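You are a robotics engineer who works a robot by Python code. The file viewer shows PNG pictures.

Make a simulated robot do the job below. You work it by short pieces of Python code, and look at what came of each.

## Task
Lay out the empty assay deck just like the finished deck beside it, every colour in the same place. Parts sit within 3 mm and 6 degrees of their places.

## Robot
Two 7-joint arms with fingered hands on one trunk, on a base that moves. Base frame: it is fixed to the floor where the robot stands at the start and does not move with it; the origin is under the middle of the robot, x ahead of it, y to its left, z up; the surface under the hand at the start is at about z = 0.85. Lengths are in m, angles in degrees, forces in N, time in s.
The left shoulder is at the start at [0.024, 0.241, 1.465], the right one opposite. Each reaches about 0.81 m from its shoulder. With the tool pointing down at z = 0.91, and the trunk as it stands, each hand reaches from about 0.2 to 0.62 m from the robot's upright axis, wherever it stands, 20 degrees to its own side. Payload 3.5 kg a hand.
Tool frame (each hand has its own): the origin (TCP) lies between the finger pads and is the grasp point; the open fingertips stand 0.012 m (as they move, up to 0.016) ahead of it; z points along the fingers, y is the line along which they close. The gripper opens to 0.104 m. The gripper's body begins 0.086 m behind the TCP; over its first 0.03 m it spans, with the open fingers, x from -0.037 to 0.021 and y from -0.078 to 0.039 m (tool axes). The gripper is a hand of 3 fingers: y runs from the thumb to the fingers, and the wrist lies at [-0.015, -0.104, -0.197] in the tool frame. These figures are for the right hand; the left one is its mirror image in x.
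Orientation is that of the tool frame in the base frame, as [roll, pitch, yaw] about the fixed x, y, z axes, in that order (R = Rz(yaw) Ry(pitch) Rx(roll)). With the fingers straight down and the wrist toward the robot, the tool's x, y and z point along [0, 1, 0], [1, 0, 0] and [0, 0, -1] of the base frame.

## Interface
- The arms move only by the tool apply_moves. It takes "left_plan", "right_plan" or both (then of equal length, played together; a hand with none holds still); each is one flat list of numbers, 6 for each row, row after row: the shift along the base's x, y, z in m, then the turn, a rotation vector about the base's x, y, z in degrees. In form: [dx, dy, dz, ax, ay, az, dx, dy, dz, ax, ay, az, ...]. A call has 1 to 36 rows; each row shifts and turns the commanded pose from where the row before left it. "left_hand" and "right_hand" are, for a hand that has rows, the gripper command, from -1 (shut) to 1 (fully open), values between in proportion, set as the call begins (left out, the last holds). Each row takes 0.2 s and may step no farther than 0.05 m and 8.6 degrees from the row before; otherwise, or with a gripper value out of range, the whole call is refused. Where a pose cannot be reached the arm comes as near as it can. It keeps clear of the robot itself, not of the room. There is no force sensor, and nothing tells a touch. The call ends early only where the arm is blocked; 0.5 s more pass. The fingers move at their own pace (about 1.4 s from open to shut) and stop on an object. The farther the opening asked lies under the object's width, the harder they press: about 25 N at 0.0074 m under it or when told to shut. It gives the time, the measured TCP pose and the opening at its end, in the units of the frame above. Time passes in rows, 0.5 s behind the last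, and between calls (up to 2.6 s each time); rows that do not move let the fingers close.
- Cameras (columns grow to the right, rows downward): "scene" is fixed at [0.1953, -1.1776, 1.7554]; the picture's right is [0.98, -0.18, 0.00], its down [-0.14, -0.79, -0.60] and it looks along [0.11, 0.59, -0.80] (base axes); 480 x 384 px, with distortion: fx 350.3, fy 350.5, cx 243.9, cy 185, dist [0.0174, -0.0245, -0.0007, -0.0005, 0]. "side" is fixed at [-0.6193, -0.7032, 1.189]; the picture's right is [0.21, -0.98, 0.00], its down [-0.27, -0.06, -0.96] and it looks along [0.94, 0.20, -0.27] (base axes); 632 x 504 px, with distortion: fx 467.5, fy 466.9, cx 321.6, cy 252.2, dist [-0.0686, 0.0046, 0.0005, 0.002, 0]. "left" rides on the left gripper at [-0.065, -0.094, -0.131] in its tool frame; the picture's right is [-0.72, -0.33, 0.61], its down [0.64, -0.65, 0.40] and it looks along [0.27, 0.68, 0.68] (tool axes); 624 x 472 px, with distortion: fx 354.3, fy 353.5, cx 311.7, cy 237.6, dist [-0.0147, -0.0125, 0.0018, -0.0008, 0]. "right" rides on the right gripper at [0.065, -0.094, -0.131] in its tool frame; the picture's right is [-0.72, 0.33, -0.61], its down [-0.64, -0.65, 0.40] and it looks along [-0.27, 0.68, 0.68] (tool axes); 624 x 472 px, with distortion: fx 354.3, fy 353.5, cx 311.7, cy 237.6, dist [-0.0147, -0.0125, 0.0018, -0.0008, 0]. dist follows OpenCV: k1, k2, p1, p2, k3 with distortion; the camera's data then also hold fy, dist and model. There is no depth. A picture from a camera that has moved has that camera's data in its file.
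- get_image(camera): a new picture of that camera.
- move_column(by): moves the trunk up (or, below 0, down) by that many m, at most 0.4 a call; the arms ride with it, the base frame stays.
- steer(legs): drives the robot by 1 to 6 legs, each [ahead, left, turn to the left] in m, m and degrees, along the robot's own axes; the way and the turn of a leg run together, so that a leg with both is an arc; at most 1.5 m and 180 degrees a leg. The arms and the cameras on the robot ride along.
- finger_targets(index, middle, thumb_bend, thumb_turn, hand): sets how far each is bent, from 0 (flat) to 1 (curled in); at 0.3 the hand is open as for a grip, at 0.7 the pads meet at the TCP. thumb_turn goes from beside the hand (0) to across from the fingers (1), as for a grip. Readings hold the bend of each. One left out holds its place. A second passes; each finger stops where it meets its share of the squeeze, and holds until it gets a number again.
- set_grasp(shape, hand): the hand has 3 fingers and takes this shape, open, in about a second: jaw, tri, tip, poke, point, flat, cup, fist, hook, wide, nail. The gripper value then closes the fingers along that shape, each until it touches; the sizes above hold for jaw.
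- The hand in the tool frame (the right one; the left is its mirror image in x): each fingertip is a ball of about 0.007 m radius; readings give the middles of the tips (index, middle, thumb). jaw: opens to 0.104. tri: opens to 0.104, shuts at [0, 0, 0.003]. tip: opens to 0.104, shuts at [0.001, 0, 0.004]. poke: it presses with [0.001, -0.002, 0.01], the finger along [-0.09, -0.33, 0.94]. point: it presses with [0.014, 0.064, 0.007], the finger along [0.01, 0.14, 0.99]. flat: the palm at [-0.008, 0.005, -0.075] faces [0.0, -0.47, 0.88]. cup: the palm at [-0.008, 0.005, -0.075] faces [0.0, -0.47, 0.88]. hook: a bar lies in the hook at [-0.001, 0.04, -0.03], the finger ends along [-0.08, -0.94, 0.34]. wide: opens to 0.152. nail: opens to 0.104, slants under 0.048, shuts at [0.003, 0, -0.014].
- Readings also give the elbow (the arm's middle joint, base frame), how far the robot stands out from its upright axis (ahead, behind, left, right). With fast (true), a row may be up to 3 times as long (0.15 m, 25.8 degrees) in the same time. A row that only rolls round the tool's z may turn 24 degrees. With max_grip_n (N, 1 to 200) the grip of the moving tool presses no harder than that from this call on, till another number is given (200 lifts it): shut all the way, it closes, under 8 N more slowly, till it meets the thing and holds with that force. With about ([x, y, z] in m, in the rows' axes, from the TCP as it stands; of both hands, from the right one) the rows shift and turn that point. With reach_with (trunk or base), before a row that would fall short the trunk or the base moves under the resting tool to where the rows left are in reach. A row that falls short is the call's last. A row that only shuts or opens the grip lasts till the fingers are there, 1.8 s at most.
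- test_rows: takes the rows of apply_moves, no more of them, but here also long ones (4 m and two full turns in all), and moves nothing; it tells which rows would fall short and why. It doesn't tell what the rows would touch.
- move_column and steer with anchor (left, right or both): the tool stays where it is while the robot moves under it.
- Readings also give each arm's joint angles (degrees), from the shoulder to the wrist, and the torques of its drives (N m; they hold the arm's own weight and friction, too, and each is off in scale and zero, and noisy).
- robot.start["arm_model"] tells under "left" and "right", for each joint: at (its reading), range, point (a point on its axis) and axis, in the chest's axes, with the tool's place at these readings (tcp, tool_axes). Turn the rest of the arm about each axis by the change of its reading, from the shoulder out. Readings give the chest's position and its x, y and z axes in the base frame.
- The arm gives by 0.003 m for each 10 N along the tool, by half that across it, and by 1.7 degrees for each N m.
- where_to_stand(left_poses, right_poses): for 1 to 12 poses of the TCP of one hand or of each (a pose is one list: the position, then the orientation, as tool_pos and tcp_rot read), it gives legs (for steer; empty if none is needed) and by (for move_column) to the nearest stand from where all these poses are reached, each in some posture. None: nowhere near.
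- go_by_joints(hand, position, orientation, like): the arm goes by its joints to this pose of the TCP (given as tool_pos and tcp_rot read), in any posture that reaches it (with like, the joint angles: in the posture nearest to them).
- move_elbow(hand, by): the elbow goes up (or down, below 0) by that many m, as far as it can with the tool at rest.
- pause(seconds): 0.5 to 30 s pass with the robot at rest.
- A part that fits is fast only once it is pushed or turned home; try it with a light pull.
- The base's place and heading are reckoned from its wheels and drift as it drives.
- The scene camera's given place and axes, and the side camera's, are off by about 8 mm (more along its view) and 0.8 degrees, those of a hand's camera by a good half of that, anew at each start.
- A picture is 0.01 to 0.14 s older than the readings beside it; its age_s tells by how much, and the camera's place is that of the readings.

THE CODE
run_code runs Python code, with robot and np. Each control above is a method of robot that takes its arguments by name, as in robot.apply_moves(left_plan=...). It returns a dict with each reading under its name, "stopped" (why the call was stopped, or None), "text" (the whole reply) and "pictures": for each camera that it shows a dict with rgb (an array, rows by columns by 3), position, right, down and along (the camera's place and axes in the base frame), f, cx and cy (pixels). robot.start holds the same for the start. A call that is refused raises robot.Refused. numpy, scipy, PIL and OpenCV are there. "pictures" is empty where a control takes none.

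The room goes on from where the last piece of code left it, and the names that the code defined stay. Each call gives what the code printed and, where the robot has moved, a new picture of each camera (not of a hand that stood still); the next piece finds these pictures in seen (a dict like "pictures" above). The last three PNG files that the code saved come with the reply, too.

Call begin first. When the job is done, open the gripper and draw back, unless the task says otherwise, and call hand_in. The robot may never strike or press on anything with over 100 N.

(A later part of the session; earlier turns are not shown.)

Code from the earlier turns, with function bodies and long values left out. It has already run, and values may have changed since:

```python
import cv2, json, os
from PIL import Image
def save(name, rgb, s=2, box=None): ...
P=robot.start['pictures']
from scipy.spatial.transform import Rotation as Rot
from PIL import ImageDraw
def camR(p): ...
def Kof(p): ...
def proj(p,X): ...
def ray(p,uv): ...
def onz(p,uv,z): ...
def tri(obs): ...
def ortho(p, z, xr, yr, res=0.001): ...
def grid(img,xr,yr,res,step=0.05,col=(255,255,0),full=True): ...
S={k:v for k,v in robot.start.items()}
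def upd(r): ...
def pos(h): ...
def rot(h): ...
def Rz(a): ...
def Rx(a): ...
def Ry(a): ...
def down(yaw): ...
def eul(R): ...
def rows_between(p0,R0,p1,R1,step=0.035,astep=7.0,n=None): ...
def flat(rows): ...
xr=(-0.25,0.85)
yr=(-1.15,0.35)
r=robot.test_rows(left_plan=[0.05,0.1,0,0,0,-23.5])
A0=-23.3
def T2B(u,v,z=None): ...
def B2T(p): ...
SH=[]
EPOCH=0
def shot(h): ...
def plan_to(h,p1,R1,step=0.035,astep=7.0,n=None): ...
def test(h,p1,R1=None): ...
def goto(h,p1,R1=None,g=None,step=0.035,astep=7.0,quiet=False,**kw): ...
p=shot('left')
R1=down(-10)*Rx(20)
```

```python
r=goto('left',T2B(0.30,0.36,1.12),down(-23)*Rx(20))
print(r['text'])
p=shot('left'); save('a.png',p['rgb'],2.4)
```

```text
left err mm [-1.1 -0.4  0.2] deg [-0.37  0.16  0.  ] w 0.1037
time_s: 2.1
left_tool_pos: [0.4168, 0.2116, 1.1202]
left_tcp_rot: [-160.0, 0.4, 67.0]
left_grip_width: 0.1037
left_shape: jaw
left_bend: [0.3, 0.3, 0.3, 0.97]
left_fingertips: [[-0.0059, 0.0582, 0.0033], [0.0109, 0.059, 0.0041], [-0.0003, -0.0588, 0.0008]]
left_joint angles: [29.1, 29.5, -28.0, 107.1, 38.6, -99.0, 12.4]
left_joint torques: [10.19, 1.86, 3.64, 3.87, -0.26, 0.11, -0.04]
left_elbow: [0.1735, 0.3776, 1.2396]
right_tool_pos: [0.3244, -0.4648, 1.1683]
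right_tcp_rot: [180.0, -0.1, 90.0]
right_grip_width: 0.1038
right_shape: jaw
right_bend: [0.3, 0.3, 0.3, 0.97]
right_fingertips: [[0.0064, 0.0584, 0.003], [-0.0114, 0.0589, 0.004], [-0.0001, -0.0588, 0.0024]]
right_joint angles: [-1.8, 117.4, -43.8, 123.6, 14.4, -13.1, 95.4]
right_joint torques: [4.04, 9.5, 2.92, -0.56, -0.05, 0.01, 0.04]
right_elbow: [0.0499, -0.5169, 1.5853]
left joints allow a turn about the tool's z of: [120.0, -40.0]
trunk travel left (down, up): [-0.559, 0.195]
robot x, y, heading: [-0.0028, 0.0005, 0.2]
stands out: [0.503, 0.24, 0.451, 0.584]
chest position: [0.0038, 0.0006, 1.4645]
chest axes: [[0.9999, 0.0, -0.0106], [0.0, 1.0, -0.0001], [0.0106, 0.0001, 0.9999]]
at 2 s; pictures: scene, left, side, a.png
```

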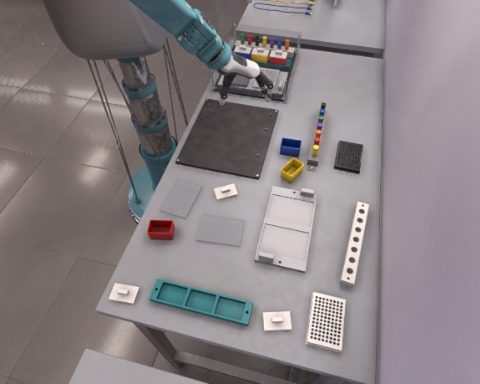

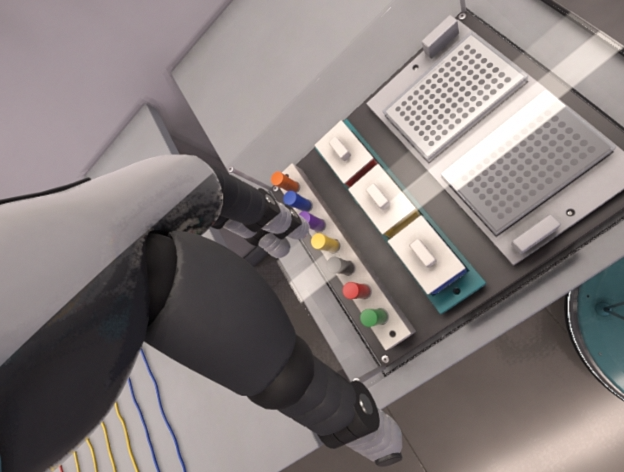

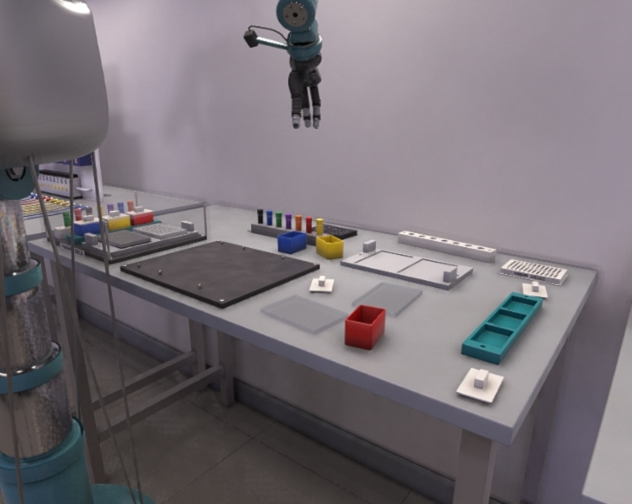

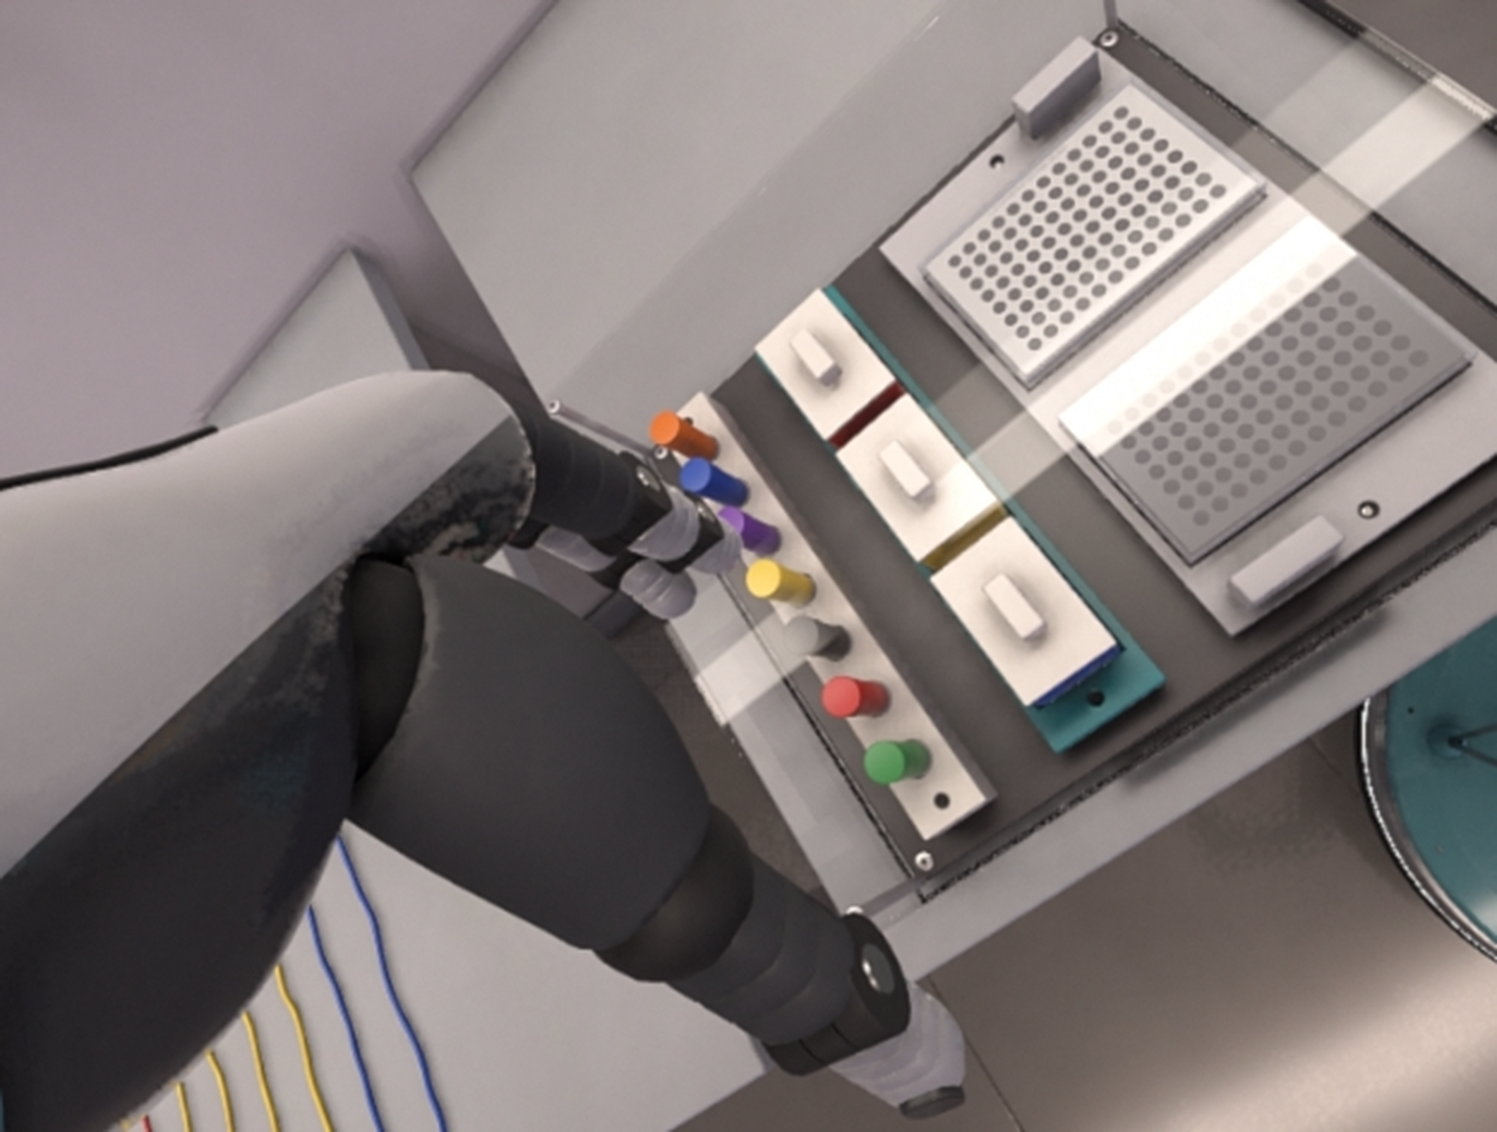

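```python
def camtool(h):
    p=[s for s in SH if s['cam']==h][0]
    Ri=p['tR'].inv(); return Ri.apply(p['position']-p['tp']), Ri.as_matrix()@camR(p)
shot('right')
CT={h:camtool(h) for h in ('left','right')}
print(CT)
def viewpose(h,R,X,px,d):
    t,Rc=CT[h]; n=np.array([(px[0]-311.7)/354.3,(px[1]-237.6)/353.5,1]); n/=np.linalg.norm(n)
    return np.asarray(X)-R.apply(t+Rc@n*d)
print(tri([(SH[0],(955/2.4,375/2.4)),(P['side'],(615/3,150+165/3))]))
Xw=onz(SH[1],(1090/2.4,228/2.4),0.89); print(Xw,B2T(Xw))
cands=[]
for yaw,pit,rol,px,d in [(-23,20,0,(450,250),0.33),(-50,10,0,(470,230),0.36),(10,15,0,(470,250),0.33),(-23,35,0,(500,330),0.34),(-23,0,0,(420,300),0.33),(-10,20,20,(400,150),0.34),(-30,15,-20,(520,200),0.34),(30,25,0,(420,130),0.36),(-23,25,0,(330,90),0.36)]:
    R=down(yaw)*Rx(pit)*Ry(rol); p1=viewpose('left',R,Xw,px,d); t=test('left',p1,R)
    print(yaw,pit,rol,np.round(B2T(p1),3),t.split('\n')[0]); cands.append((p1,R))
```

```text
{'left': (array([-0.0644, -0.0939, -0.1296]), array([[-0.7197,  0.6405,  0.2677],
       [-0.3257, -0.6521,  0.6846],
       [ 0.6131,  0.4056,  0.678 ]])), 'right': (array([ 0.06542871, -0.0928    , -0.130986  ]), array([[-0.71963163, -0.64080798, -0.26728485],
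       [ 0.3266    , -0.6521    ,  0.6842    ],
       [-0.61275693,  0.4050822 ,  0.67863453]]))}
(array([ 0.52712653, -0.13094802,  0.96510369]), [[0.3, -3.2], [-1.0, 0.7]])
[ 0.49033439 -0.01088696  0.89      ] [0.45465214 0.18395047 0.89      ]
-23 20 0 [0.442 0.245 1.061] every row is in reach
-50 10 0 [0.444 0.286 1.083] every row is in reach
10 15 0 [0.399 0.236 1.062] every row is in reach
-23 35 0 [0.561 0.234 1.053] left hand would fall short: row 6, 7, 8 (row 6: the arm is stretched; short by 0.028 m and 1.0 degrees; no clear posture reaches the last pose from here; it does with the base 0.1 m ahead and 0.0 to the left and the trunk moved by -0.3; with reach_with the robot looks for a place from which the rows are in reach)
-23 0 0 [0.402 0.198 1.052] every row is in reach
-10 20 20 [0.348 0.206 1.062] every row is in reach
-30 15 -20 [0.435 0.364 1.011] every row is in reach
30 25 0 [0.304 0.171 1.065] every row is in reach
-23 25 0 [0.278 0.26  1.027] every row is in reach
at 2 s; pictures: scene, side
```

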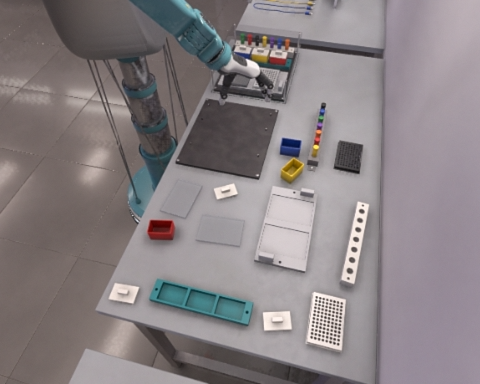

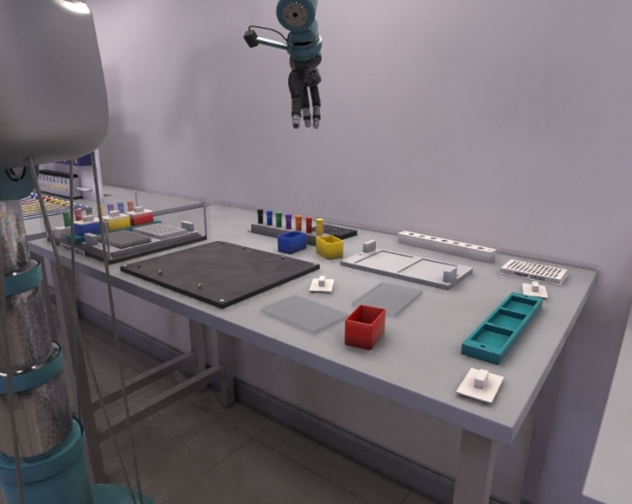

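```python
def montage(ps,name,cols=3,s=1.0):
    ims=[Image.fromarray(np.asarray(p['rgb'] if isinstance(p,dict) else p)) for p in ps]
    w=int(max(i.width for i in ims)*s);h=int(max(i.height for i in ims)*s)
    M=Image.new('RGB',(w*cols,h*((len(ims)+cols-1)//cols)))
    for i,im in enumerate(ims):
        im=im.resize((int(im.width*s),int(im.height*s)),Image.LANCZOS)
        if isinstance(ps[i],dict): ImageDraw.Draw(im).text((3,3),str(ps[i].get('id')),fill=(255,255,0))
        M.paste(im,((i%cols)*w,(i//cols)*h))
    M.save(name)
L=[]
for i in [0,1,6,4,2,5,7,8]:
    p1,R=cands[i]; p1=p1.copy(); p1[2]=max(p1[2],1.05)
    goto('left',p1,R); robot.pause(seconds=0.5); L.append(shot('left'))
    p=L[-1]; Ri=p['tR'].inv(); print(np.round(Ri.apply(p['position']-p['tp']),4), np.round(Rot.from_matrix(Ri.as_matrix()@camR(p)@CT['left'][1].T).as_rotvec(degrees=True),2))
montage(L,'a.png')
```

```text
left err mm [1.1 0.8 2. ] deg [0.26 0.11 0.1 ] w 0.1037
[-0.0657 -0.0921 -0.129 ] [-0.19  0.11 -0.1 ]
left err mm [ 0.4 -1.  -1.1] deg [-0.09 -0.21 -0.2 ] w 0.1037
[-0.0654 -0.0934 -0.1299] [ 0.08 -0.01 -0.13]
left err mm [-0.7  1.2 -1.5] deg [-0.14 -0.05  0.16] w 0.1037
[-0.0649 -0.0953 -0.1294] [ 0.17  0.2  -0.05]
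left err mm [ 1.1 -1.1  0. ] deg [ 0.42 -0.29 -0.  ] w 0.1037
[-0.0635 -0.0943 -0.1304] [ 0.21 -0.11  0.18]
left err mm [-1.5  1.9 -0.6] deg [-0.07  0.39  0.2 ] w 0.1037
[-0.0664 -0.0933 -0.1318] [0.02 0.06 0.06]
left err mm [ 0.5 -0.2  1.6] deg [ 0.04 -0.38 -0.22] w 0.1037
[-0.0648 -0.0937 -0.1299] [ 0.24 -0.23 -0.08]
left err mm [0.8 0.3 0. ] deg [-0.53 -0.08  0.2 ] w 0.1037
[-0.0644 -0.0921 -0.1293] [0.09 0.22 0.15]
left err mm [-1.4 -0.7 -1.7] deg [-0.08 -0.18 -0.3 ] w 0.1037
[-0.0628 -0.0934 -0.131 ] [ 0.17  0.05 -0.16]
at 19 s; pictures: scene, left, side, a.png
```

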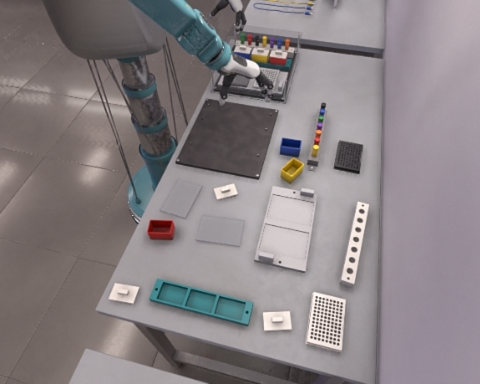

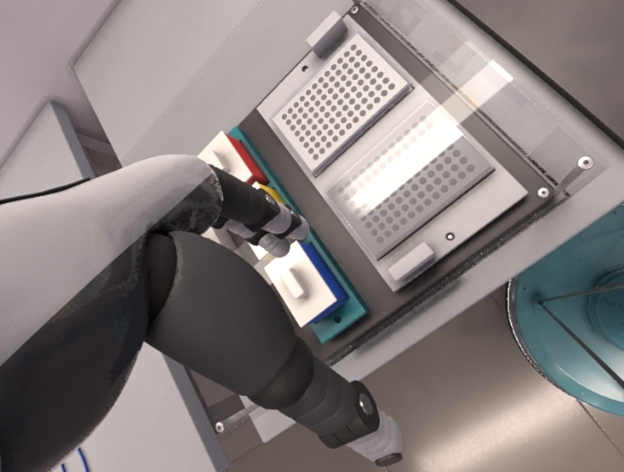

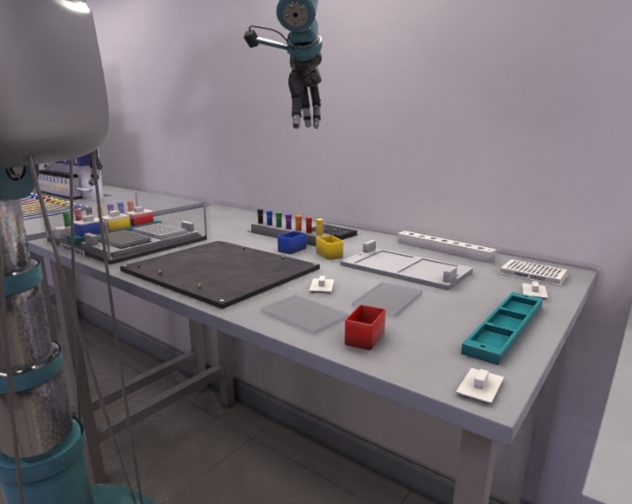

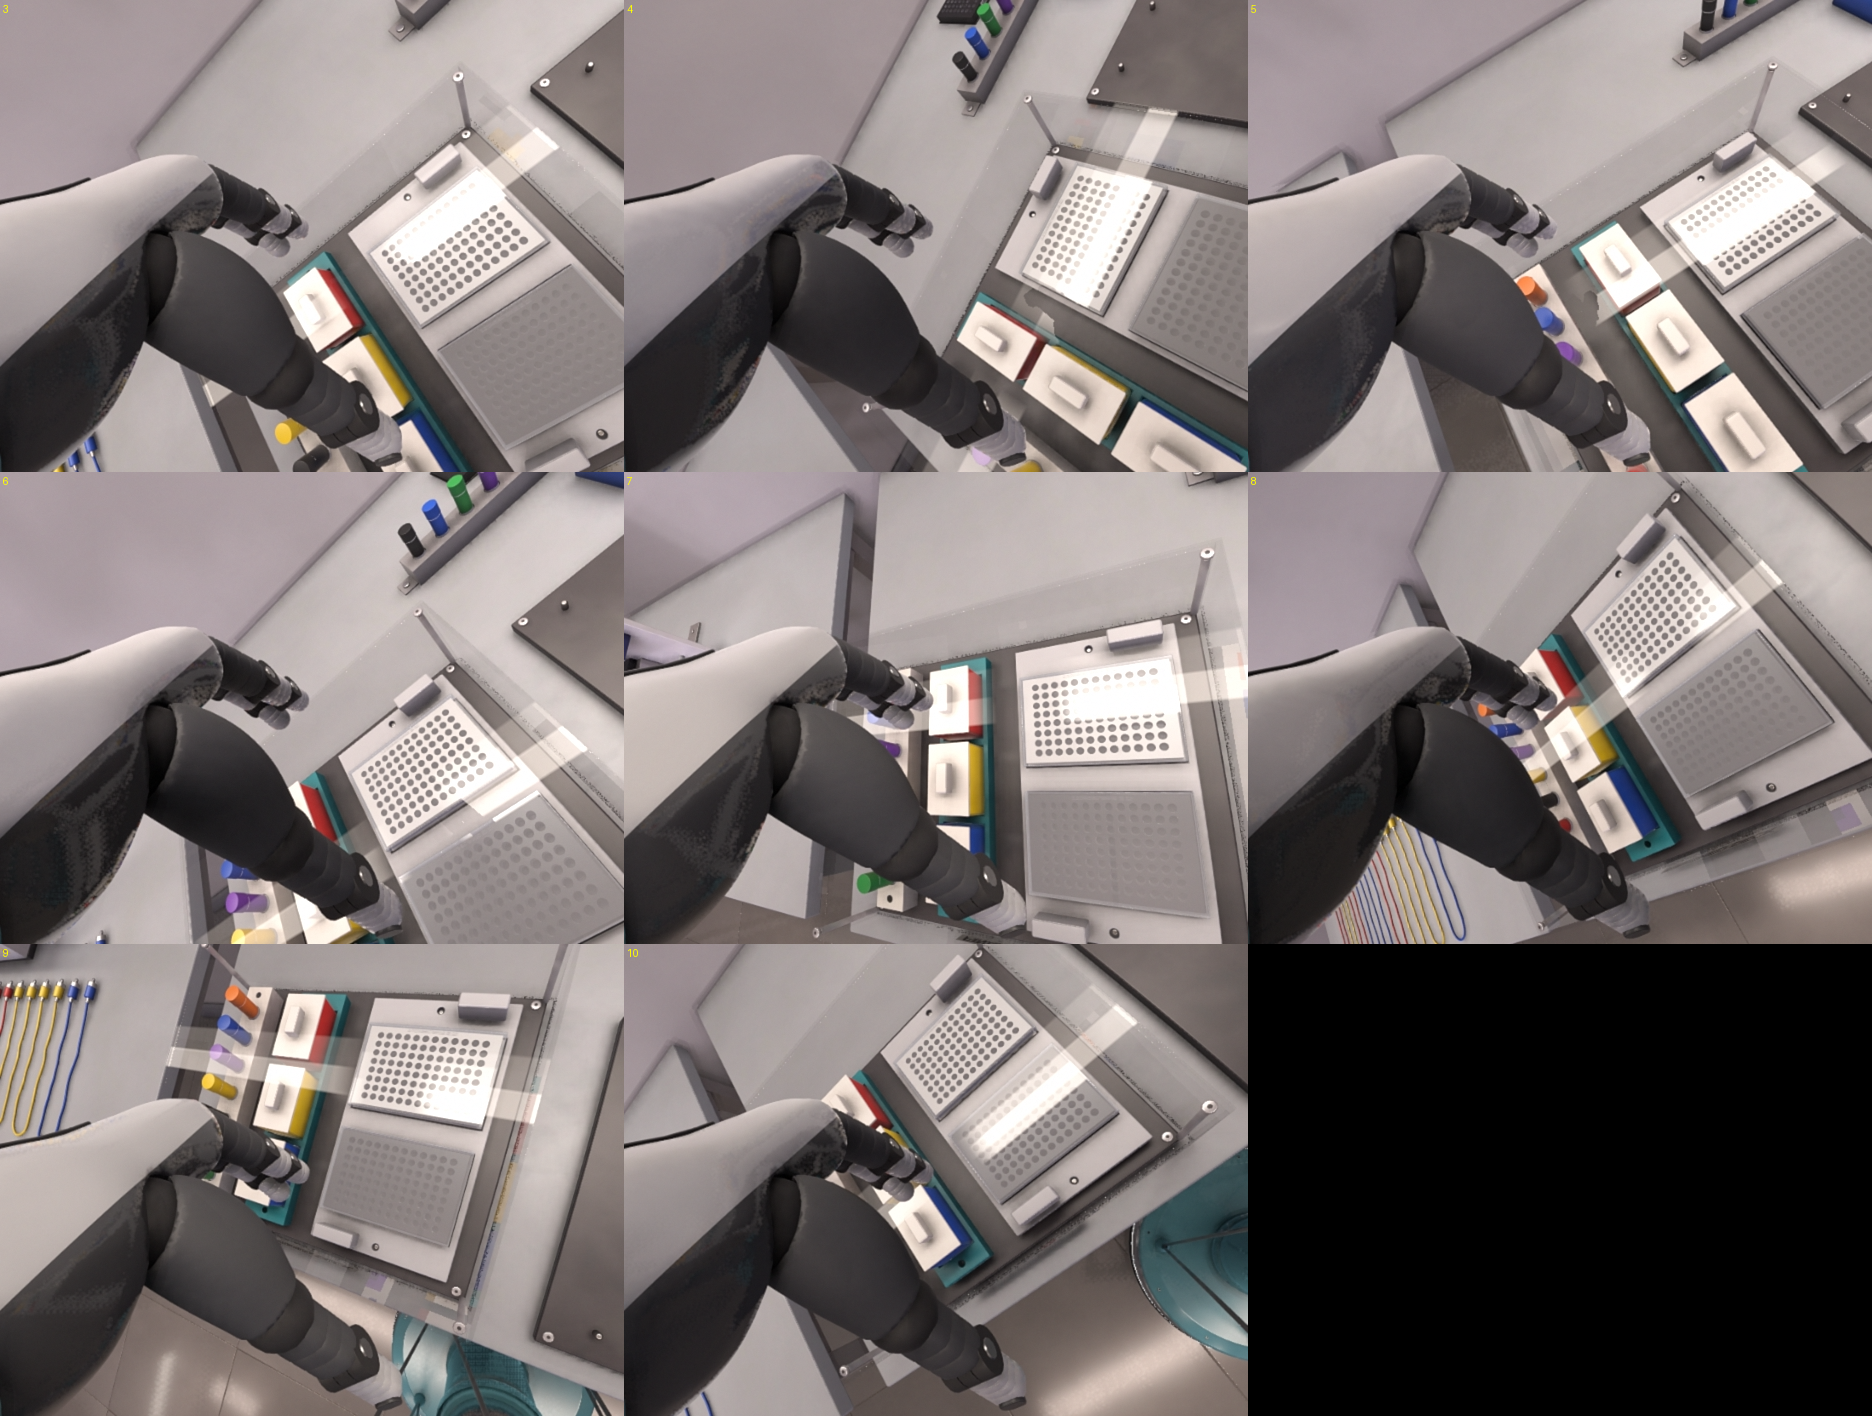

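```python
from scipy.optimize import least_squares
from scipy import ndimage as ndi
def orthoT(p,z,ur,vr,res=0.0005):
    us=ur[1]-res*np.arange(int(round((ur[1]-ur[0])/res))); vs=vr[1]-res*np.arange(int(round((vr[1]-vr[0])/res)))
    a=np.radians(A0); U,V=np.meshgrid(us,vs,indexing='ij')
    G=np.stack([np.cos(a)*U-np.sin(a)*V,np.sin(a)*U+np.cos(a)*V,np.full_like(U,z)],-1)
    uv=proj(p,G).astype(np.float32)
    return cv2.remap(np.asarray(p['rgb']),uv[...,0],uv[...,1],cv2.INTER_CUBIC)
def showT(p,z,ur,vr,res=0.0005,step=0.02,full=False):
    return np.asarray(grid(orthoT(p,z,ur,vr,res),ur,vr,res,step,full=full))
LV=[SH[0],SH[1]]+L
montage([showT(p,0.89,(0.39,0.52),(0.10,0.27),0.0004,full=True) for p in LV],'a.png',cols=4)
```

```text
at 19 s; pictures: a.png
```

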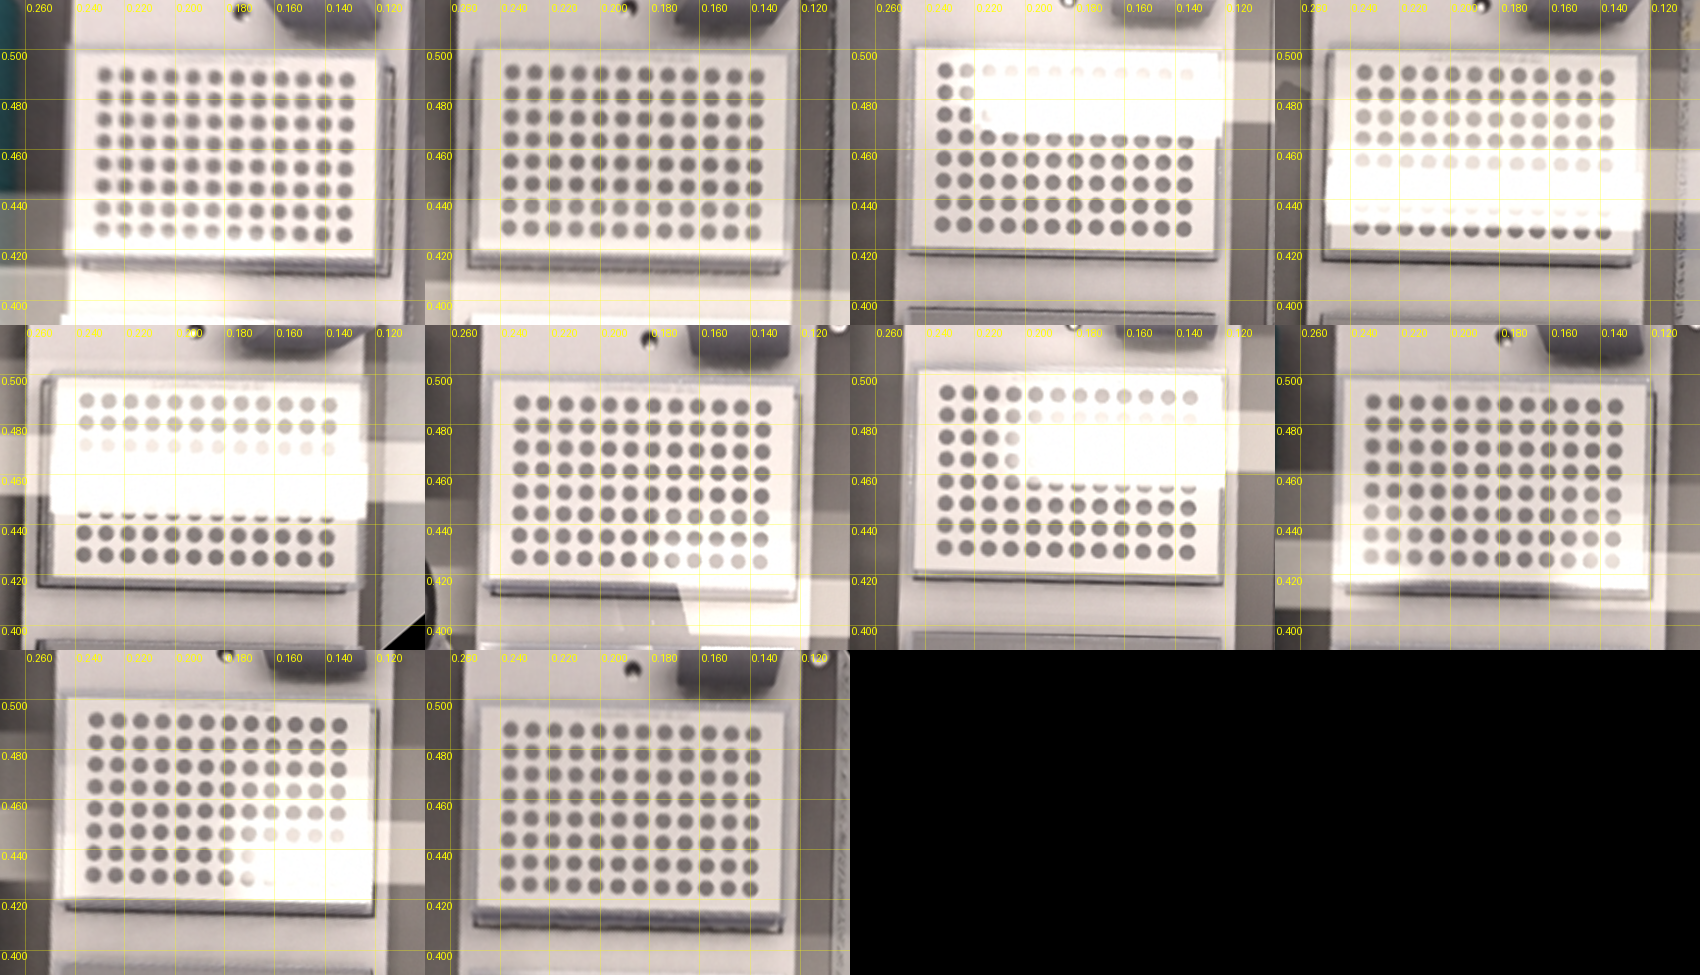

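```python
def wells(p,z,c,ang,rad=0.003,thr=0.85,search=0.0042):
    # c: centre (u,v) in T frame; ang: turn of plate (long side along v at 0)
    res=0.00025; ur=(c[0]-0.08,c[0]+0.08); vr=(c[1]-0.08,c[1]+0.08)
    im=orthoT(p,z,ur,vr,res).astype(np.float32).mean(2)
    n=int(0.0044/res); yy,xx=np.mgrid[-n:n+1,-n:n+1]
    t=ndi.gaussian_filter((np.hypot(xx,yy)*res>rad).astype(np.float32),2)
    m=np.pad(cv2.matchTemplate(im,t,cv2.TM_CCOEFF_NORMED),n)
    a=np.radians(ang); Rm=np.array([[np.cos(a),-np.sin(a)],[np.sin(a),np.cos(a)]])
    out=[]; k=int(search/res)
    for i in range(8):
        for j in range(12):
            loc=np.array([(i-3.5)*0.009,(j-5.5)*0.009]); q=np.array(c)+Rm@loc
            r0=int(round((ur[1]-q[0])/res)); c0=int(round((vr[1]-q[1])/res))
            w=m[r0-k:r0+k+1,c0-k:c0+k+1]; a_,b_=np.unravel_index(w.argmax(),w.shape)
            if w.max()<thr or min(a_,b_)==0 or max(a_,b_)==2*k: continue
            da=0.5*(w[a_-1,b_]-w[a_+1,b_])/(w[a_-1,b_]-2*w[a_,b_]+w[a_+1,b_]); db=0.5*(w[a_,b_-1]-w[a_,b_+1])/(w[a_,b_-1]-2*w[a_,b_]+w[a_,b_+1])
            u=ur[1]-(r0-k+a_+da)*res; v=vr[1]-(c0-k+b_+db)*res
            out.append((loc,proj(p,T2B(u,v,z))))
    return np.array([o[0] for o in out]),np.array([o[1] for o in out])
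def moved(p,dt,dr):
    # correction in the camera's own axes
    q=dict(p); Rc=camR(p); U,_,Vt=np.linalg.svd(Rc); Rc=U@Vt
    q['position']=p['position']+Rc@dt; Rn=Rc@Rot.from_rotvec(dr).as_matrix()
    q['right'],q['down'],q['along']=Rn[:,0],Rn[:,1],Rn[:,2]; return q
WL=[wells(p,0.89,(0.458,0.186),-1,thr=0.9) for p in LV]
print([len(w[0]) for w in WL])
def platepts(loc,x):
    a=np.radians(x[3]); u=x[0]+np.cos(a)*loc[:,0]-np.sin(a)*loc[:,1]; v=x[1]+np.sin(a)*loc[:,0]+np.cos(a)*loc[:,1]
    return np.c_[T2B(u,v).T,np.full(len(u),x[2])]
def calib(views,W,x0,per=False,sig=(0.0005,0.1)):
    def f(x):
        r=[]
        for k,(p,(loc,uv)) in enumerate(zip(views,W)):
            dt=x[4:7].copy();dr=x[7:10].copy()
            if per: dt+=x[11+6*k:14+6*k]; dr+=x[14+6*k:17+6*k]
            r.append((proj(moved(p,dt,dr),platepts(loc*x[10],x))-uv).ravel()/0.15)
        r.append(x[4:7]/0.005); r.append(x[7:10]/np.radians(0.5))
        if per:
            e=x[11:].reshape(-1,6); r.append((e[:,:3]/sig[0]).ravel()); r.append((e[:,3:]/np.radians(sig[1])).ravel())
        return np.concatenate(r)
    xi=np.r_[x0,np.zeros(6),1,np.zeros(6*len(views) if per else 0)]
    s=least_squares(f,xi,loss='soft_l1',f_scale=2,x_scale='jac'); x=s.x
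    sd=np.sqrt(np.diag(np.linalg.inv(s.jac.T@s.jac)))
    print('plate',np.round(x[:4],4),'dt',np.round(x[4:7]*1000,2),'+-',np.round(sd[4:7]*1000,2),'dr',np.round(np.degrees(x[7:10]),3),'+-',np.round(np.degrees(sd[7:10]),3),'scale',round(x[10],4))
    r=f(x)*0.15;i=0
    for k,(loc,uv) in enumerate(W):
        e=r[i:i+2*len(loc)].reshape(-1,2); i+=2*len(loc)
        print(k,np.round(e.mean(0),2),np.round(e.std(0),2), (np.round(x[11+6*k:14+6*k]*1000,2),np.round(np.degrees(x[14+6*k:17+6*k]),2)) if per else '')
    return x
xl=calib(LV,WL,[0.458,0.186,0.89,-1])
xl2=calib(LV,WL,[0.458,0.186,0.89,-1],True)
```

```text
[70, 96, 69, 70, 60, 96, 69, 77, 88, 96]
plate [ 0.4624  0.1858  0.8855 -1.8972] dt [-0.63  1.06  1.84] +- [0.13 0.1  0.06] dr [ 0.535 -0.14   0.501] +- [0.016 0.023 0.009] scale 0.9927
0 [ 5.88 -0.41] [0.31 0.24] 
1 [-0.12  0.39] [0.11 0.15] 
2 [0.25 0.78] [0.33 0.26] 
3 [0.53 0.35] [0.4 0.2] 
4 [-0.49 -1.62] [0.16 0.16] 
5 [ 0.01 -0.1 ] [0.14 0.08] 
6 [0.13 0.72] [0.15 0.11] 
7 [-1.77 -0.11] [0.14 0.09] 
8 [-0.14  0.  ] [0.12 0.13] 
9 [ 0.14 -1.57] [0.1 0.1] 
plate [ 0.4604  0.1873  0.8863 -1.5042] dt [-2.44 -0.72  1.33] +- [0.92 0.7  1.12] dr [-0.079  0.107  0.393] +- [0.085 0.061 0.121] scale 0.9899
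0 [0.   0.01] [0.04 0.11] (array([ 2.3 , -0.58, -4.11]), array([ 0.14,  0.31, -0.12]))
1 [ 0. -0.] [0.05 0.05] (array([ 0.71, -0.24,  0.67]), array([-0.01,  0.02, -0.04]))
2 [-0.01 -0.02] [0.18 0.17] (array([-0.49,  0.7 , -1.2 ]), array([-0.13,  0.04,  0.11]))
3 [-0.08 -0.01] [0.41 0.15] (array([-0.1 ,  0.24,  0.19]), array([-0.12,  0.26, -0.11]))
4 [0. 0.] [0.05 0.05] (array([-0.23, -0.65, -0.11]), array([ 0.06,  0.  , -0.  ]))
5 [0. 0.] [0.06 0.08] (array([-0.24,  0.28, -0.12]), array([-0.01, -0.06,  0.05]))
6 [ 0.01 -0.  ] [0.11 0.07] (array([-0.23,  0.71,  0.87]), array([-0.06, -0.13,  0.14]))
7 [0. 0.] [0.07 0.07] (array([-0.63,  0.3 ,  0.38]), array([-0.03, -0.14,  0.1 ]))
8 [ 0.01 -0.  ] [0.12 0.1 ] (array([ 0.01, -0.14,  0.29]), array([ 0.01, -0.23, -0.08]))
9 [ 0. -0.] [0.04 0.03] (array([ 0.24, -0.65, -0.04]), array([ 0.17,  0.05, -0.03]))
at 19 s; pictures: none, as the robot has not moved
```

```python
CMD={h:[pos(h),rot(h)] for h in('left','right')}
NOMT={'left':np.array([-0.065,-0.094,-0.131]),'right':np.array([0.065,-0.094,-0.131])}
def sync(h): CMD[h]=[pos(h),rot(h)]
def goto(h,p1,R1=None,g=None,step=0.035,astep=7.0,quiet=False,extra=0,**kw):
    p0,R0=CMD[h]; p1=np.array(p1,float)
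    if R1 is None: R1=R0
    rows=rows_between(p0,R0,p1,R1,step,astep)+[np.zeros(6)]*extra
    for i in range(0,len(rows),36):
        a={h+'_plan':flat(rows[i:i+36])}
        if g is not None: a[h+'_hand']=g
        r=upd(robot.apply_moves(**a,**kw))
        if r['stopped']: break
    CMD[h]=[p1,R1]
    e=(pos(h)-p1)*1000; ea=(rot(h)*R1.inv()).as_rotvec(degrees=True)
    if not quiet or np.linalg.norm(e)>4: print(h,'err mm',np.round(e,1),'deg',np.round(ea,2),'w',S[h+'_grip_width'])
    if r['stopped']: sync(h)
    return r
def test(h,p1,R1=None):
    rows=rows_between(*CMD[h],p1,R1 if R1 is not None else CMD[h][1],n=8)
    return robot.test_rows(**{h+'_plan':flat(rows)})['text'].split('\n')[0]
_shot0=shot
def shot(h):
    p=_shot0(h)
    if h in CMD: p['cp'],p['cR']=CMD[h][0].copy(),CMD[h][1]
    return p
L2=[]
for yaw,pit,rol,px,d in [(-23,25,0,(330,90),0.39),(-23,0,0,(420,300),0.33),(-10,10,20,(400,150),0.36),(20,0,0,(450,200),0.36),(-23,0,0,(420,300),0.33),(-45,0,10,(480,200),0.38),(0,0,0,(520,330),0.36),(-23,25,0,(330,90),0.39),(30,30,10,(400,90),0.38),(-10,10,20,(400,150),0.36),(-60,5,10,(450,120),0.42),(-23,0,0,(420,300),0.33)]:
    R=down(yaw)*Rx(pit)*Ry(rol); p1=viewpose('left',R,Xw,px,d); p1[2]=max(p1[2],1.05)
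    t=test('left',p1,R)
    if 'every' not in t: print('skip',t); continue
    goto('left',p1,R,extra=2); L2.append(shot('left'))
montage(L2,'a.png',cols=4,s=0.75)
```

```text
left err mm [-0.4 -0.2  0.2] deg [0.06 0.41 0.2 ] w 0.1037
left err mm [1.3 0.2 1.8] deg [-0.01  0.22  0.3 ] w 0.1037
left err mm [1.1 1.2 1.1] deg [0.05 0.15 0.27] w 0.1037
left err mm [1.  0.4 0.3] deg [ 0.13 -0.06  0.3 ] w 0.1037
left err mm [ 0.8 -0.2  0.9] deg [-0.16  0.39  0.1 ] w 0.1037
left err mm [1.2 0.3 5.2] deg [-0.07  0.07  0.1 ] w 0.1037
left err mm [0.4 1.2 1.8] deg [-0.   0.2  0.1] w 0.1037
left err mm [1.2 1.  1.1] deg [ 0.09 -0.04 -0.1 ] w 0.1037
left err mm [ 2.4 -0.4  2.6] deg [0.35 0.08 0.03] w 0.1037
left err mm [0.4 1.5 1.4] deg [-0.04  0.18  0.27] w 0.1037
left err mm [0.3 0.1 4.8] deg [-0.08 -0.21  0.15] w 0.1037
left err mm [0.7 0.7 3.8] deg [0.08 0.18 0.2 ] w 0.1037
at 40 s; pictures: scene, left, side, a.png
```

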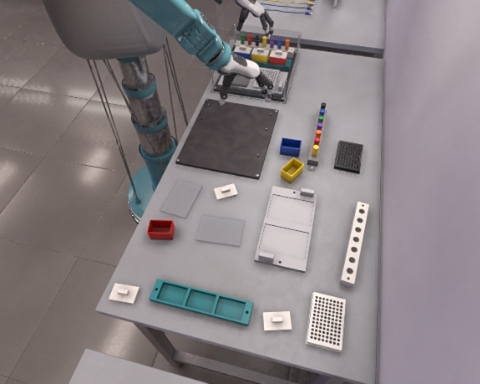

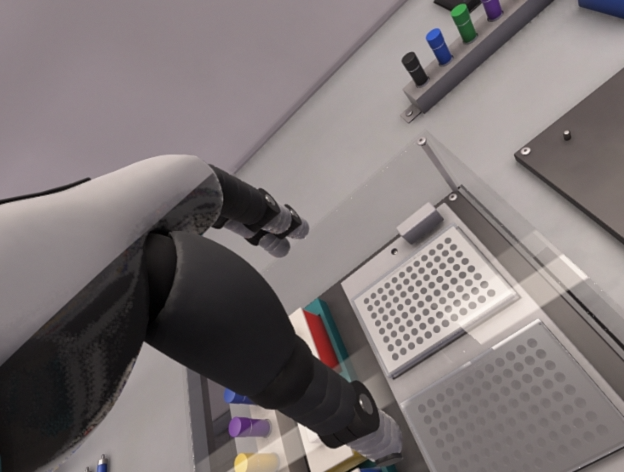

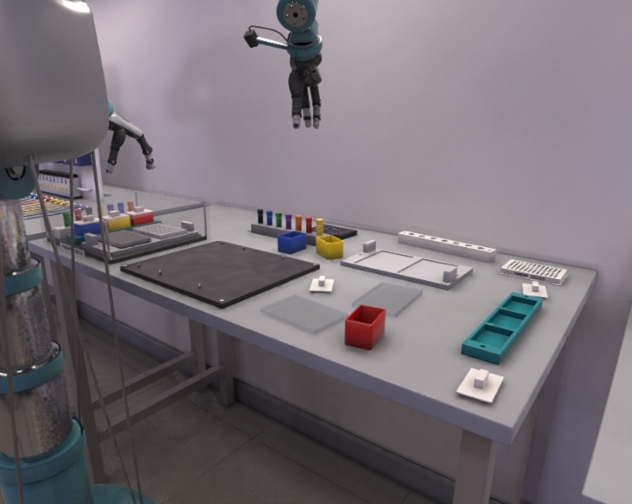

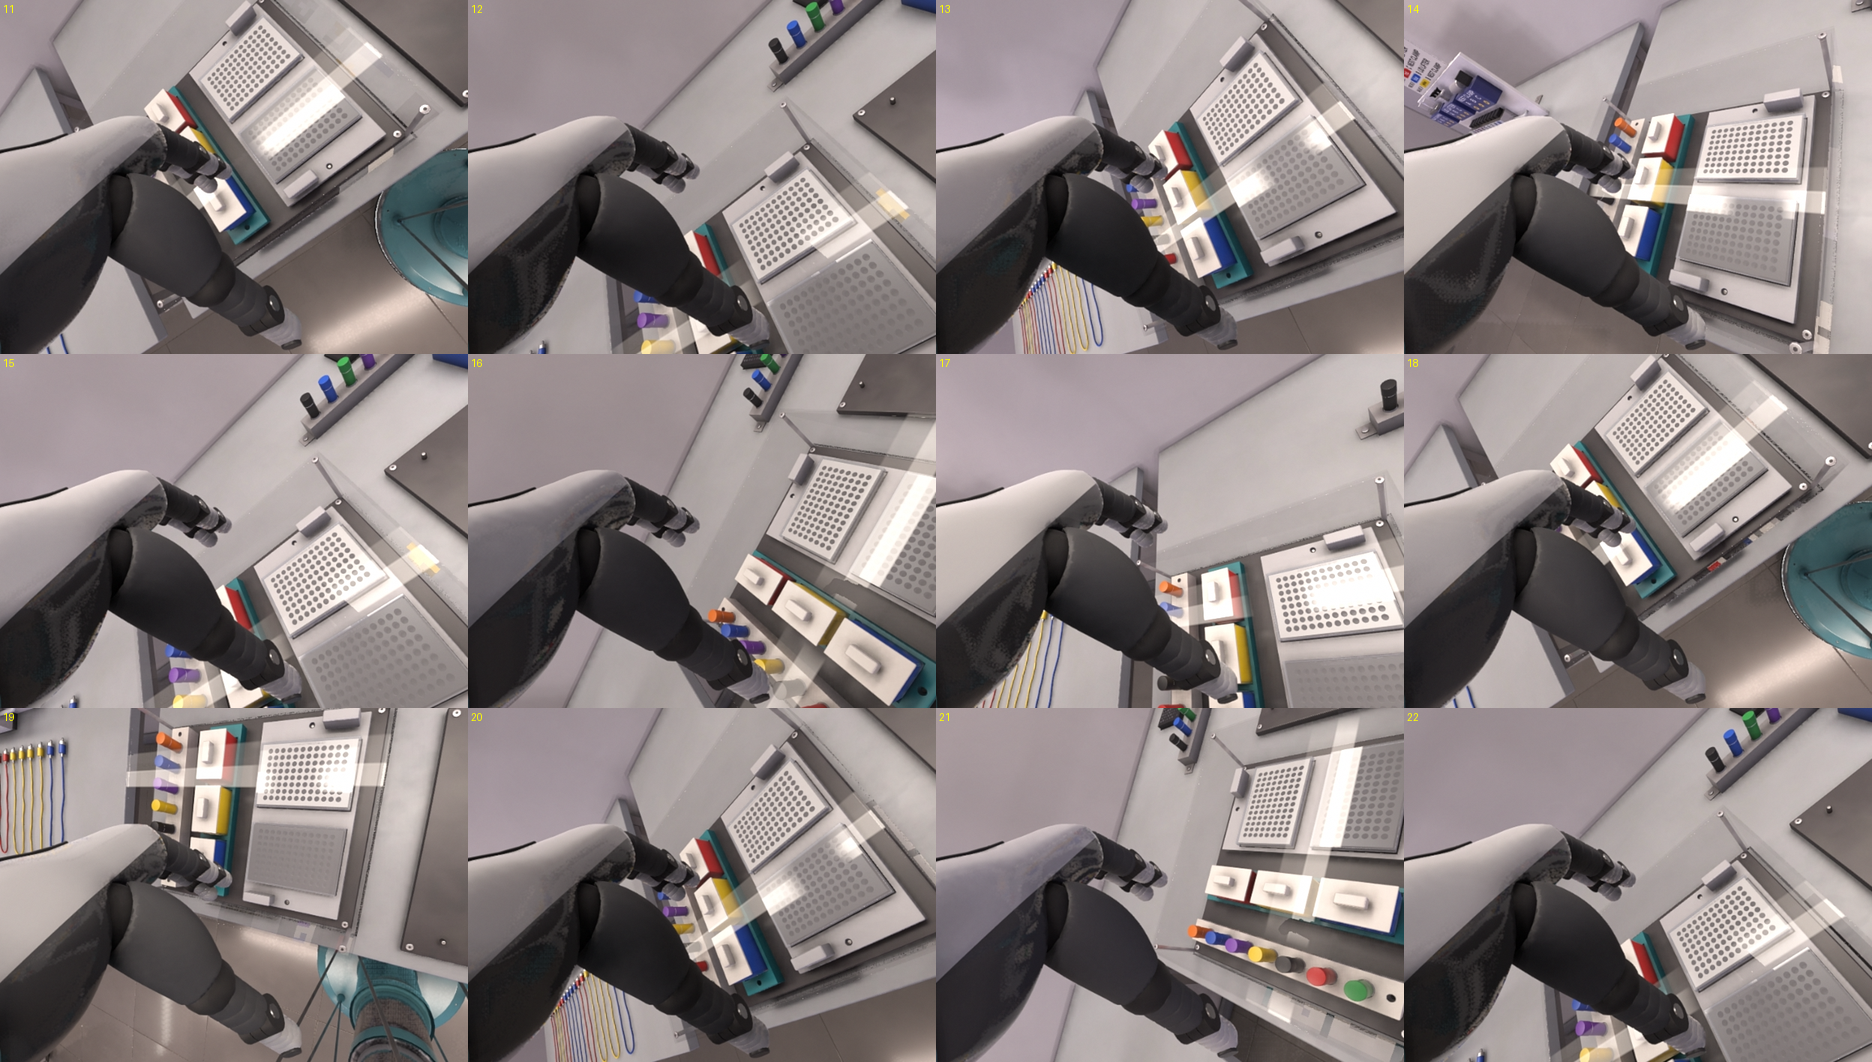

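```python
def orthn(M):
    U,_,Vt=np.linalg.svd(M); return U@Vt
# nominal camera axes in tool frame = mean over shots
ls=[s for s in SH if s['cam']=='left']
RcL=Rot.from_matrix([orthn(s['tR'].inv().as_matrix()@camR(s)) for s in ls]).mean().as_matrix()
tL=np.mean([s['tR'].inv().apply(s['position']-s['tp']) for s in ls],0); print(tL,np.round(RcL,4))
print('std', np.std([s['tR'].inv().apply(s['position']-s['tp']) for s in ls],0))
M=np.diag([-1,1,1.]); RcR=M@RcL@np.diag([-1,1,1.]); print(np.round(RcR,4))
NOMR={'left':RcL,'right':RcR}
def withtool(p,tp,tR,t=None,Rc=None):
    h=p['cam']; q=dict(p); t=NOMT[h] if t is None else t; Rc=NOMR[h] if Rc is None else Rc
    q['position']=tp+tR.apply(t); Rn=tR.as_matrix()@Rc; q['right'],q['down'],q['along']=Rn[:,0],Rn[:,1],Rn[:,2]; return q
def toolfromcam(p):
    h=p['cam']; R=Rot.from_matrix(orthn(camR(p))@NOMR[h].T); return p['position']-R.apply(NOMT[h]),R
W2=[wells(p,0.886,(0.460,0.187),-1.5,thr=0.93) for p in L2]; print([len(w[0]) for w in W2])
for p in L2:
    tp,tR=toolfromcam(p); print(np.round((tp-p['cp'])*1000,1),np.round((tR*p['cR'].inv()).as_rotvec(degrees=True),2),np.round((p['tp']-p['cp'])*1000,1),np.round((p['tR']*p['cR'].inv()).as_rotvec(degrees=True),2),p['chest'])
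print('picture'); calib(L2,W2,[0.46,0.187,0.886,-1.5])
print('tcp'); calib([withtool(p,p['tp'],p['tR']) for p in L2],W2,[0.46,0.187,0.886,-1.5])
print('cmd'); _=calib([withtool(p,p['cp'],p['cR']) for p in L2],W2,[0.46,0.187,0.886,-1.5])
```

```text
[-0.06439758 -0.0933554  -0.12991869] [[-0.7194  0.6405  0.2687]
 [-0.3263 -0.6531  0.6834]
 [ 0.6132  0.4039  0.6789]]
std [0.00088196 0.00079622 0.00099288]
[[-0.7194 -0.6405 -0.2687]
 [ 0.3263 -0.6531  0.6834]
 [-0.6132  0.4039  0.6789]]
[96, 96, 96, 30, 65, 96, 69, 96, 87, 96, 96, 96]
[ 1.6  0.5 -0.6] [0.03 0.4  0.28] [-0.4 -0.2  0.2] [0.06 0.41 0.2 ] [0.004, 0.0006, 1.466]
[ 1.3  1.6 -0.6] [0.02 0.23 0.29] [1.3 0.2 1.8] [-0.01  0.22  0.3 ] [0.0043, 0.0012, 1.4652]
[2.6 1.2 0.6] [0.11 0.17 0.26] [1.1 1.2 1.1] [0.05 0.15 0.27] [0.0046, 0.0012, 1.4652]
[ 1.1  0.6 -1.1] [ 0.03 -0.07  0.38] [1.  0.4 0.3] [ 0.13 -0.06  0.3 ] [0.0045, 0.0009, 1.4647]
[ 1.6 -0.1  0.4] [-0.11  0.44  0.16] [ 0.8 -0.2  0.9] [-0.16  0.39  0.1 ] [0.0042, 0.001, 1.465]
[2.4 0.8 2.3] [-0.16  0.03  0.05] [1.2 0.3 5.2] [-0.07  0.07  0.1 ] [0.0036, -0.0003, 1.4648]
[0.5 2.6 0.3] [0.06 0.12 0.12] [0.4 1.2 1.8] [-0.   0.2  0.1] [0.0035, 0.0001, 1.4647]
[2.8 2.2 1. ] [ 0.19  0.04 -0.04] [1.2 1.  1.1] [ 0.09 -0.04 -0.1 ] [0.0033, -0.0007, 1.4647]
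[1.6 1.4 1.3] [0.22 0.06 0.06] [ 2.4 -0.4  2.6] [0.35 0.08 0.03] [0.003, -0.0003, 1.4645]
[ 1.1  1.6 -0.1] [0.04 0.18 0.33] [0.4 1.5 1.4] [-0.04  0.18  0.27] [0.0038, -0.0003, 1.4653]
[1.6 0.  2. ] [-0.01 -0.19  0.07] [0.3 0.1 4.8] [-0.08 -0.21  0.15] [0.0038, -0.0005, 1.465]
[1.1 1.8 3.2] [0.2  0.12 0.23] [0.7 0.7 3.8] [0.08 0.18 0.2 ] [0.0038, -0.0007, 1.4656]
picture
plate [ 0.4622  0.1844  0.8821 -1.3532] dt [-0.95 -4.2   0.39] +- [0.1  0.11 0.04] dr [-0.332  0.236  0.445] +- [0.015 0.015 0.006] scale 1.0004
0 [-0.06  0.03] [0.11 0.11] 
1 [-0.15 -0.19] [0.09 0.08] 
2 [-0.33  0.11] [0.08 0.06] 
3 [-0.35  1.41] [1.42 0.15] 
4 [-1.06  1.05] [0.12 0.1 ] 
5 [0.69 1.22] [0.09 0.08] 
6 [ 0.36 -0.34] [0.14 0.06] 
7 [ 0.71 -0.12] [0.09 0.09] 
8 [-0.14  0.09] [0.2  0.15] 
9 [ 0.12 -0.69] [0.13 0.12] 
10 [-0.3  -0.04] [0.09 0.12] 
11 [ 0.23 -0.05] [0.14 0.1 ] 
tcp
plate [ 0.4615  0.1837  0.8874 -1.4787] dt [-3.38 -4.92 -2.13] +- [0.11 0.12 0.05] dr [-0.353  0.212  0.512] +- [0.016 0.016 0.007] scale 0.9982
0 [-0.66 -0.57] [0.11 0.16] 
1 [0.86 0.55] [0.08 0.13] 
2 [-1.45 -0.2 ] [0.09 0.06] 
3 [0.27 0.5 ] [1.42 0.13] 
4 [-0.76 -0.37] [0.1  0.09] 
5 [0.55 0.65] [0.11 0.12] 
6 [-0.01 -0.43] [0.18 0.1 ] 
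7 [0.25 0.22] [0.1  0.12] 
8 [0.09 2.49] [0.2  0.21] 
9 [-0.04 -0.25] [0.08 0.08] 
10 [0.09 0.04] [0.06 0.08] 
11 [-0.09 -0.17] [0.1  0.11] 
cmd
plate [ 0.4626  0.185   0.8819 -1.3827] dt [-0.96 -2.47  0.69] +- [0.12 0.13 0.05] dr [-0.3   -0.175  0.216] +- [0.018 0.018 0.008] scale 0.9997
0 [1.74 0.28] [0.2  0.15] 
1 [0.39 0.37] [0.17 0.12] 
2 [-0.53 -0.08] [0.3  0.15] 
3 [ 0.35 -0.35] [1.51 0.1 ] 
4 [ 0.75 -0.59] [0.12 0.12] 
5 [-0.2   0.13] [0.07 0.11] 
6 [-0.08  0.41] [0.17 0.13] 
7 [0.07 0.06] [0.12 0.13] 
8 [-0.19 -2.32] [0.17 0.14] 
9 [1.23 0.09] [0.11 0.08] 
10 [-0.39 -0.4 ] [0.1  0.11] 
11 [-1.3  -0.01] [0.1  0.08]
at 40 s; pictures: none, as the robot has not moved
```

```python
LM={}
LM['cFR']=tri([(SH[3],(458,76)),(SH[4],(404,99)),(SH[0],(955/2.4,375/2.4)),(SH[7],(583,81))])[0]
LM['fFR']=tri([(SH[3],(466,133)),(SH[4],(431,150)),(SH[7],(561,147)),(SH[1],(1108/2.4,38/2.4))])[0]
LM['eFL']=tri([(SH[3],(544,82)),(SH[4],(471,91)),(SH[0],(1181/2.4,439/2.4))])[0]
LM['sL']=tri([(SH[3],(400,30)),(SH[4],(347,108)),(SH[0],(1037/2.4,259/2.4))])[0]
LM['cNR']=tri([(SH[10],(586,163)),(SH[9],(459,383)),(SH[0],(1077/2.4,1122/2.4))])[0]
LM['fNR']=tri([(SH[10],(543,192)),(SH[9],(456,347)),(SH[0],(1141/2.4,1092/2.4))])[0]
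LM['eNL']=onz(SH[9],(548,392),LM['eFL'][2])
LM['fNL']=onz(SH[1],(924/2.4,860/2.4),LM['fFR'][2])
LM['fFL']=onz(SH[1],(660/2.4,453/2.4),LM['fFR'][2])
LM['cFL']=onz(SH[1],(553/2.4,407/2.4),LM['cFR'][2])
LM['cNL']=onz(SH[10],(220,427),LM['cFR'][2])
for k,v in LM.items(): print(k,np.round(B2T(v),4))
def patch(p,X,half=0.012,res=0.0003):
    c=B2T(X); return orthoT(p,X[2],(c[0]-half,c[0]+half),(c[1]-half,c[1]+half),res)
LV=[s for s in SH if s['cam']=='left']
Mx=np.vstack([np.hstack([patch(p,X) for p in LV]) for X in LM.values()])
Image.fromarray(Mx).save('a.png')
```

```text
cFR [0.548  0.0944 0.9487]
fFR [0.5432 0.1015 0.8614]
eFL [0.5307 0.0235 0.8612]
sL [0.6971 0.0638 0.8533]
cNR [0.2614 0.1016 0.9448]
fNR [0.2679 0.1083 0.8548]
eNL [0.2576 0.0304 0.8612]
fNL [0.2756 0.4302 0.8614]
fFL [0.55   0.4258 0.8614]
cFL [0.5562 0.4329 0.9487]
cNL [0.2671 0.4404 0.9487]
at 40 s; pictures: a.png
```

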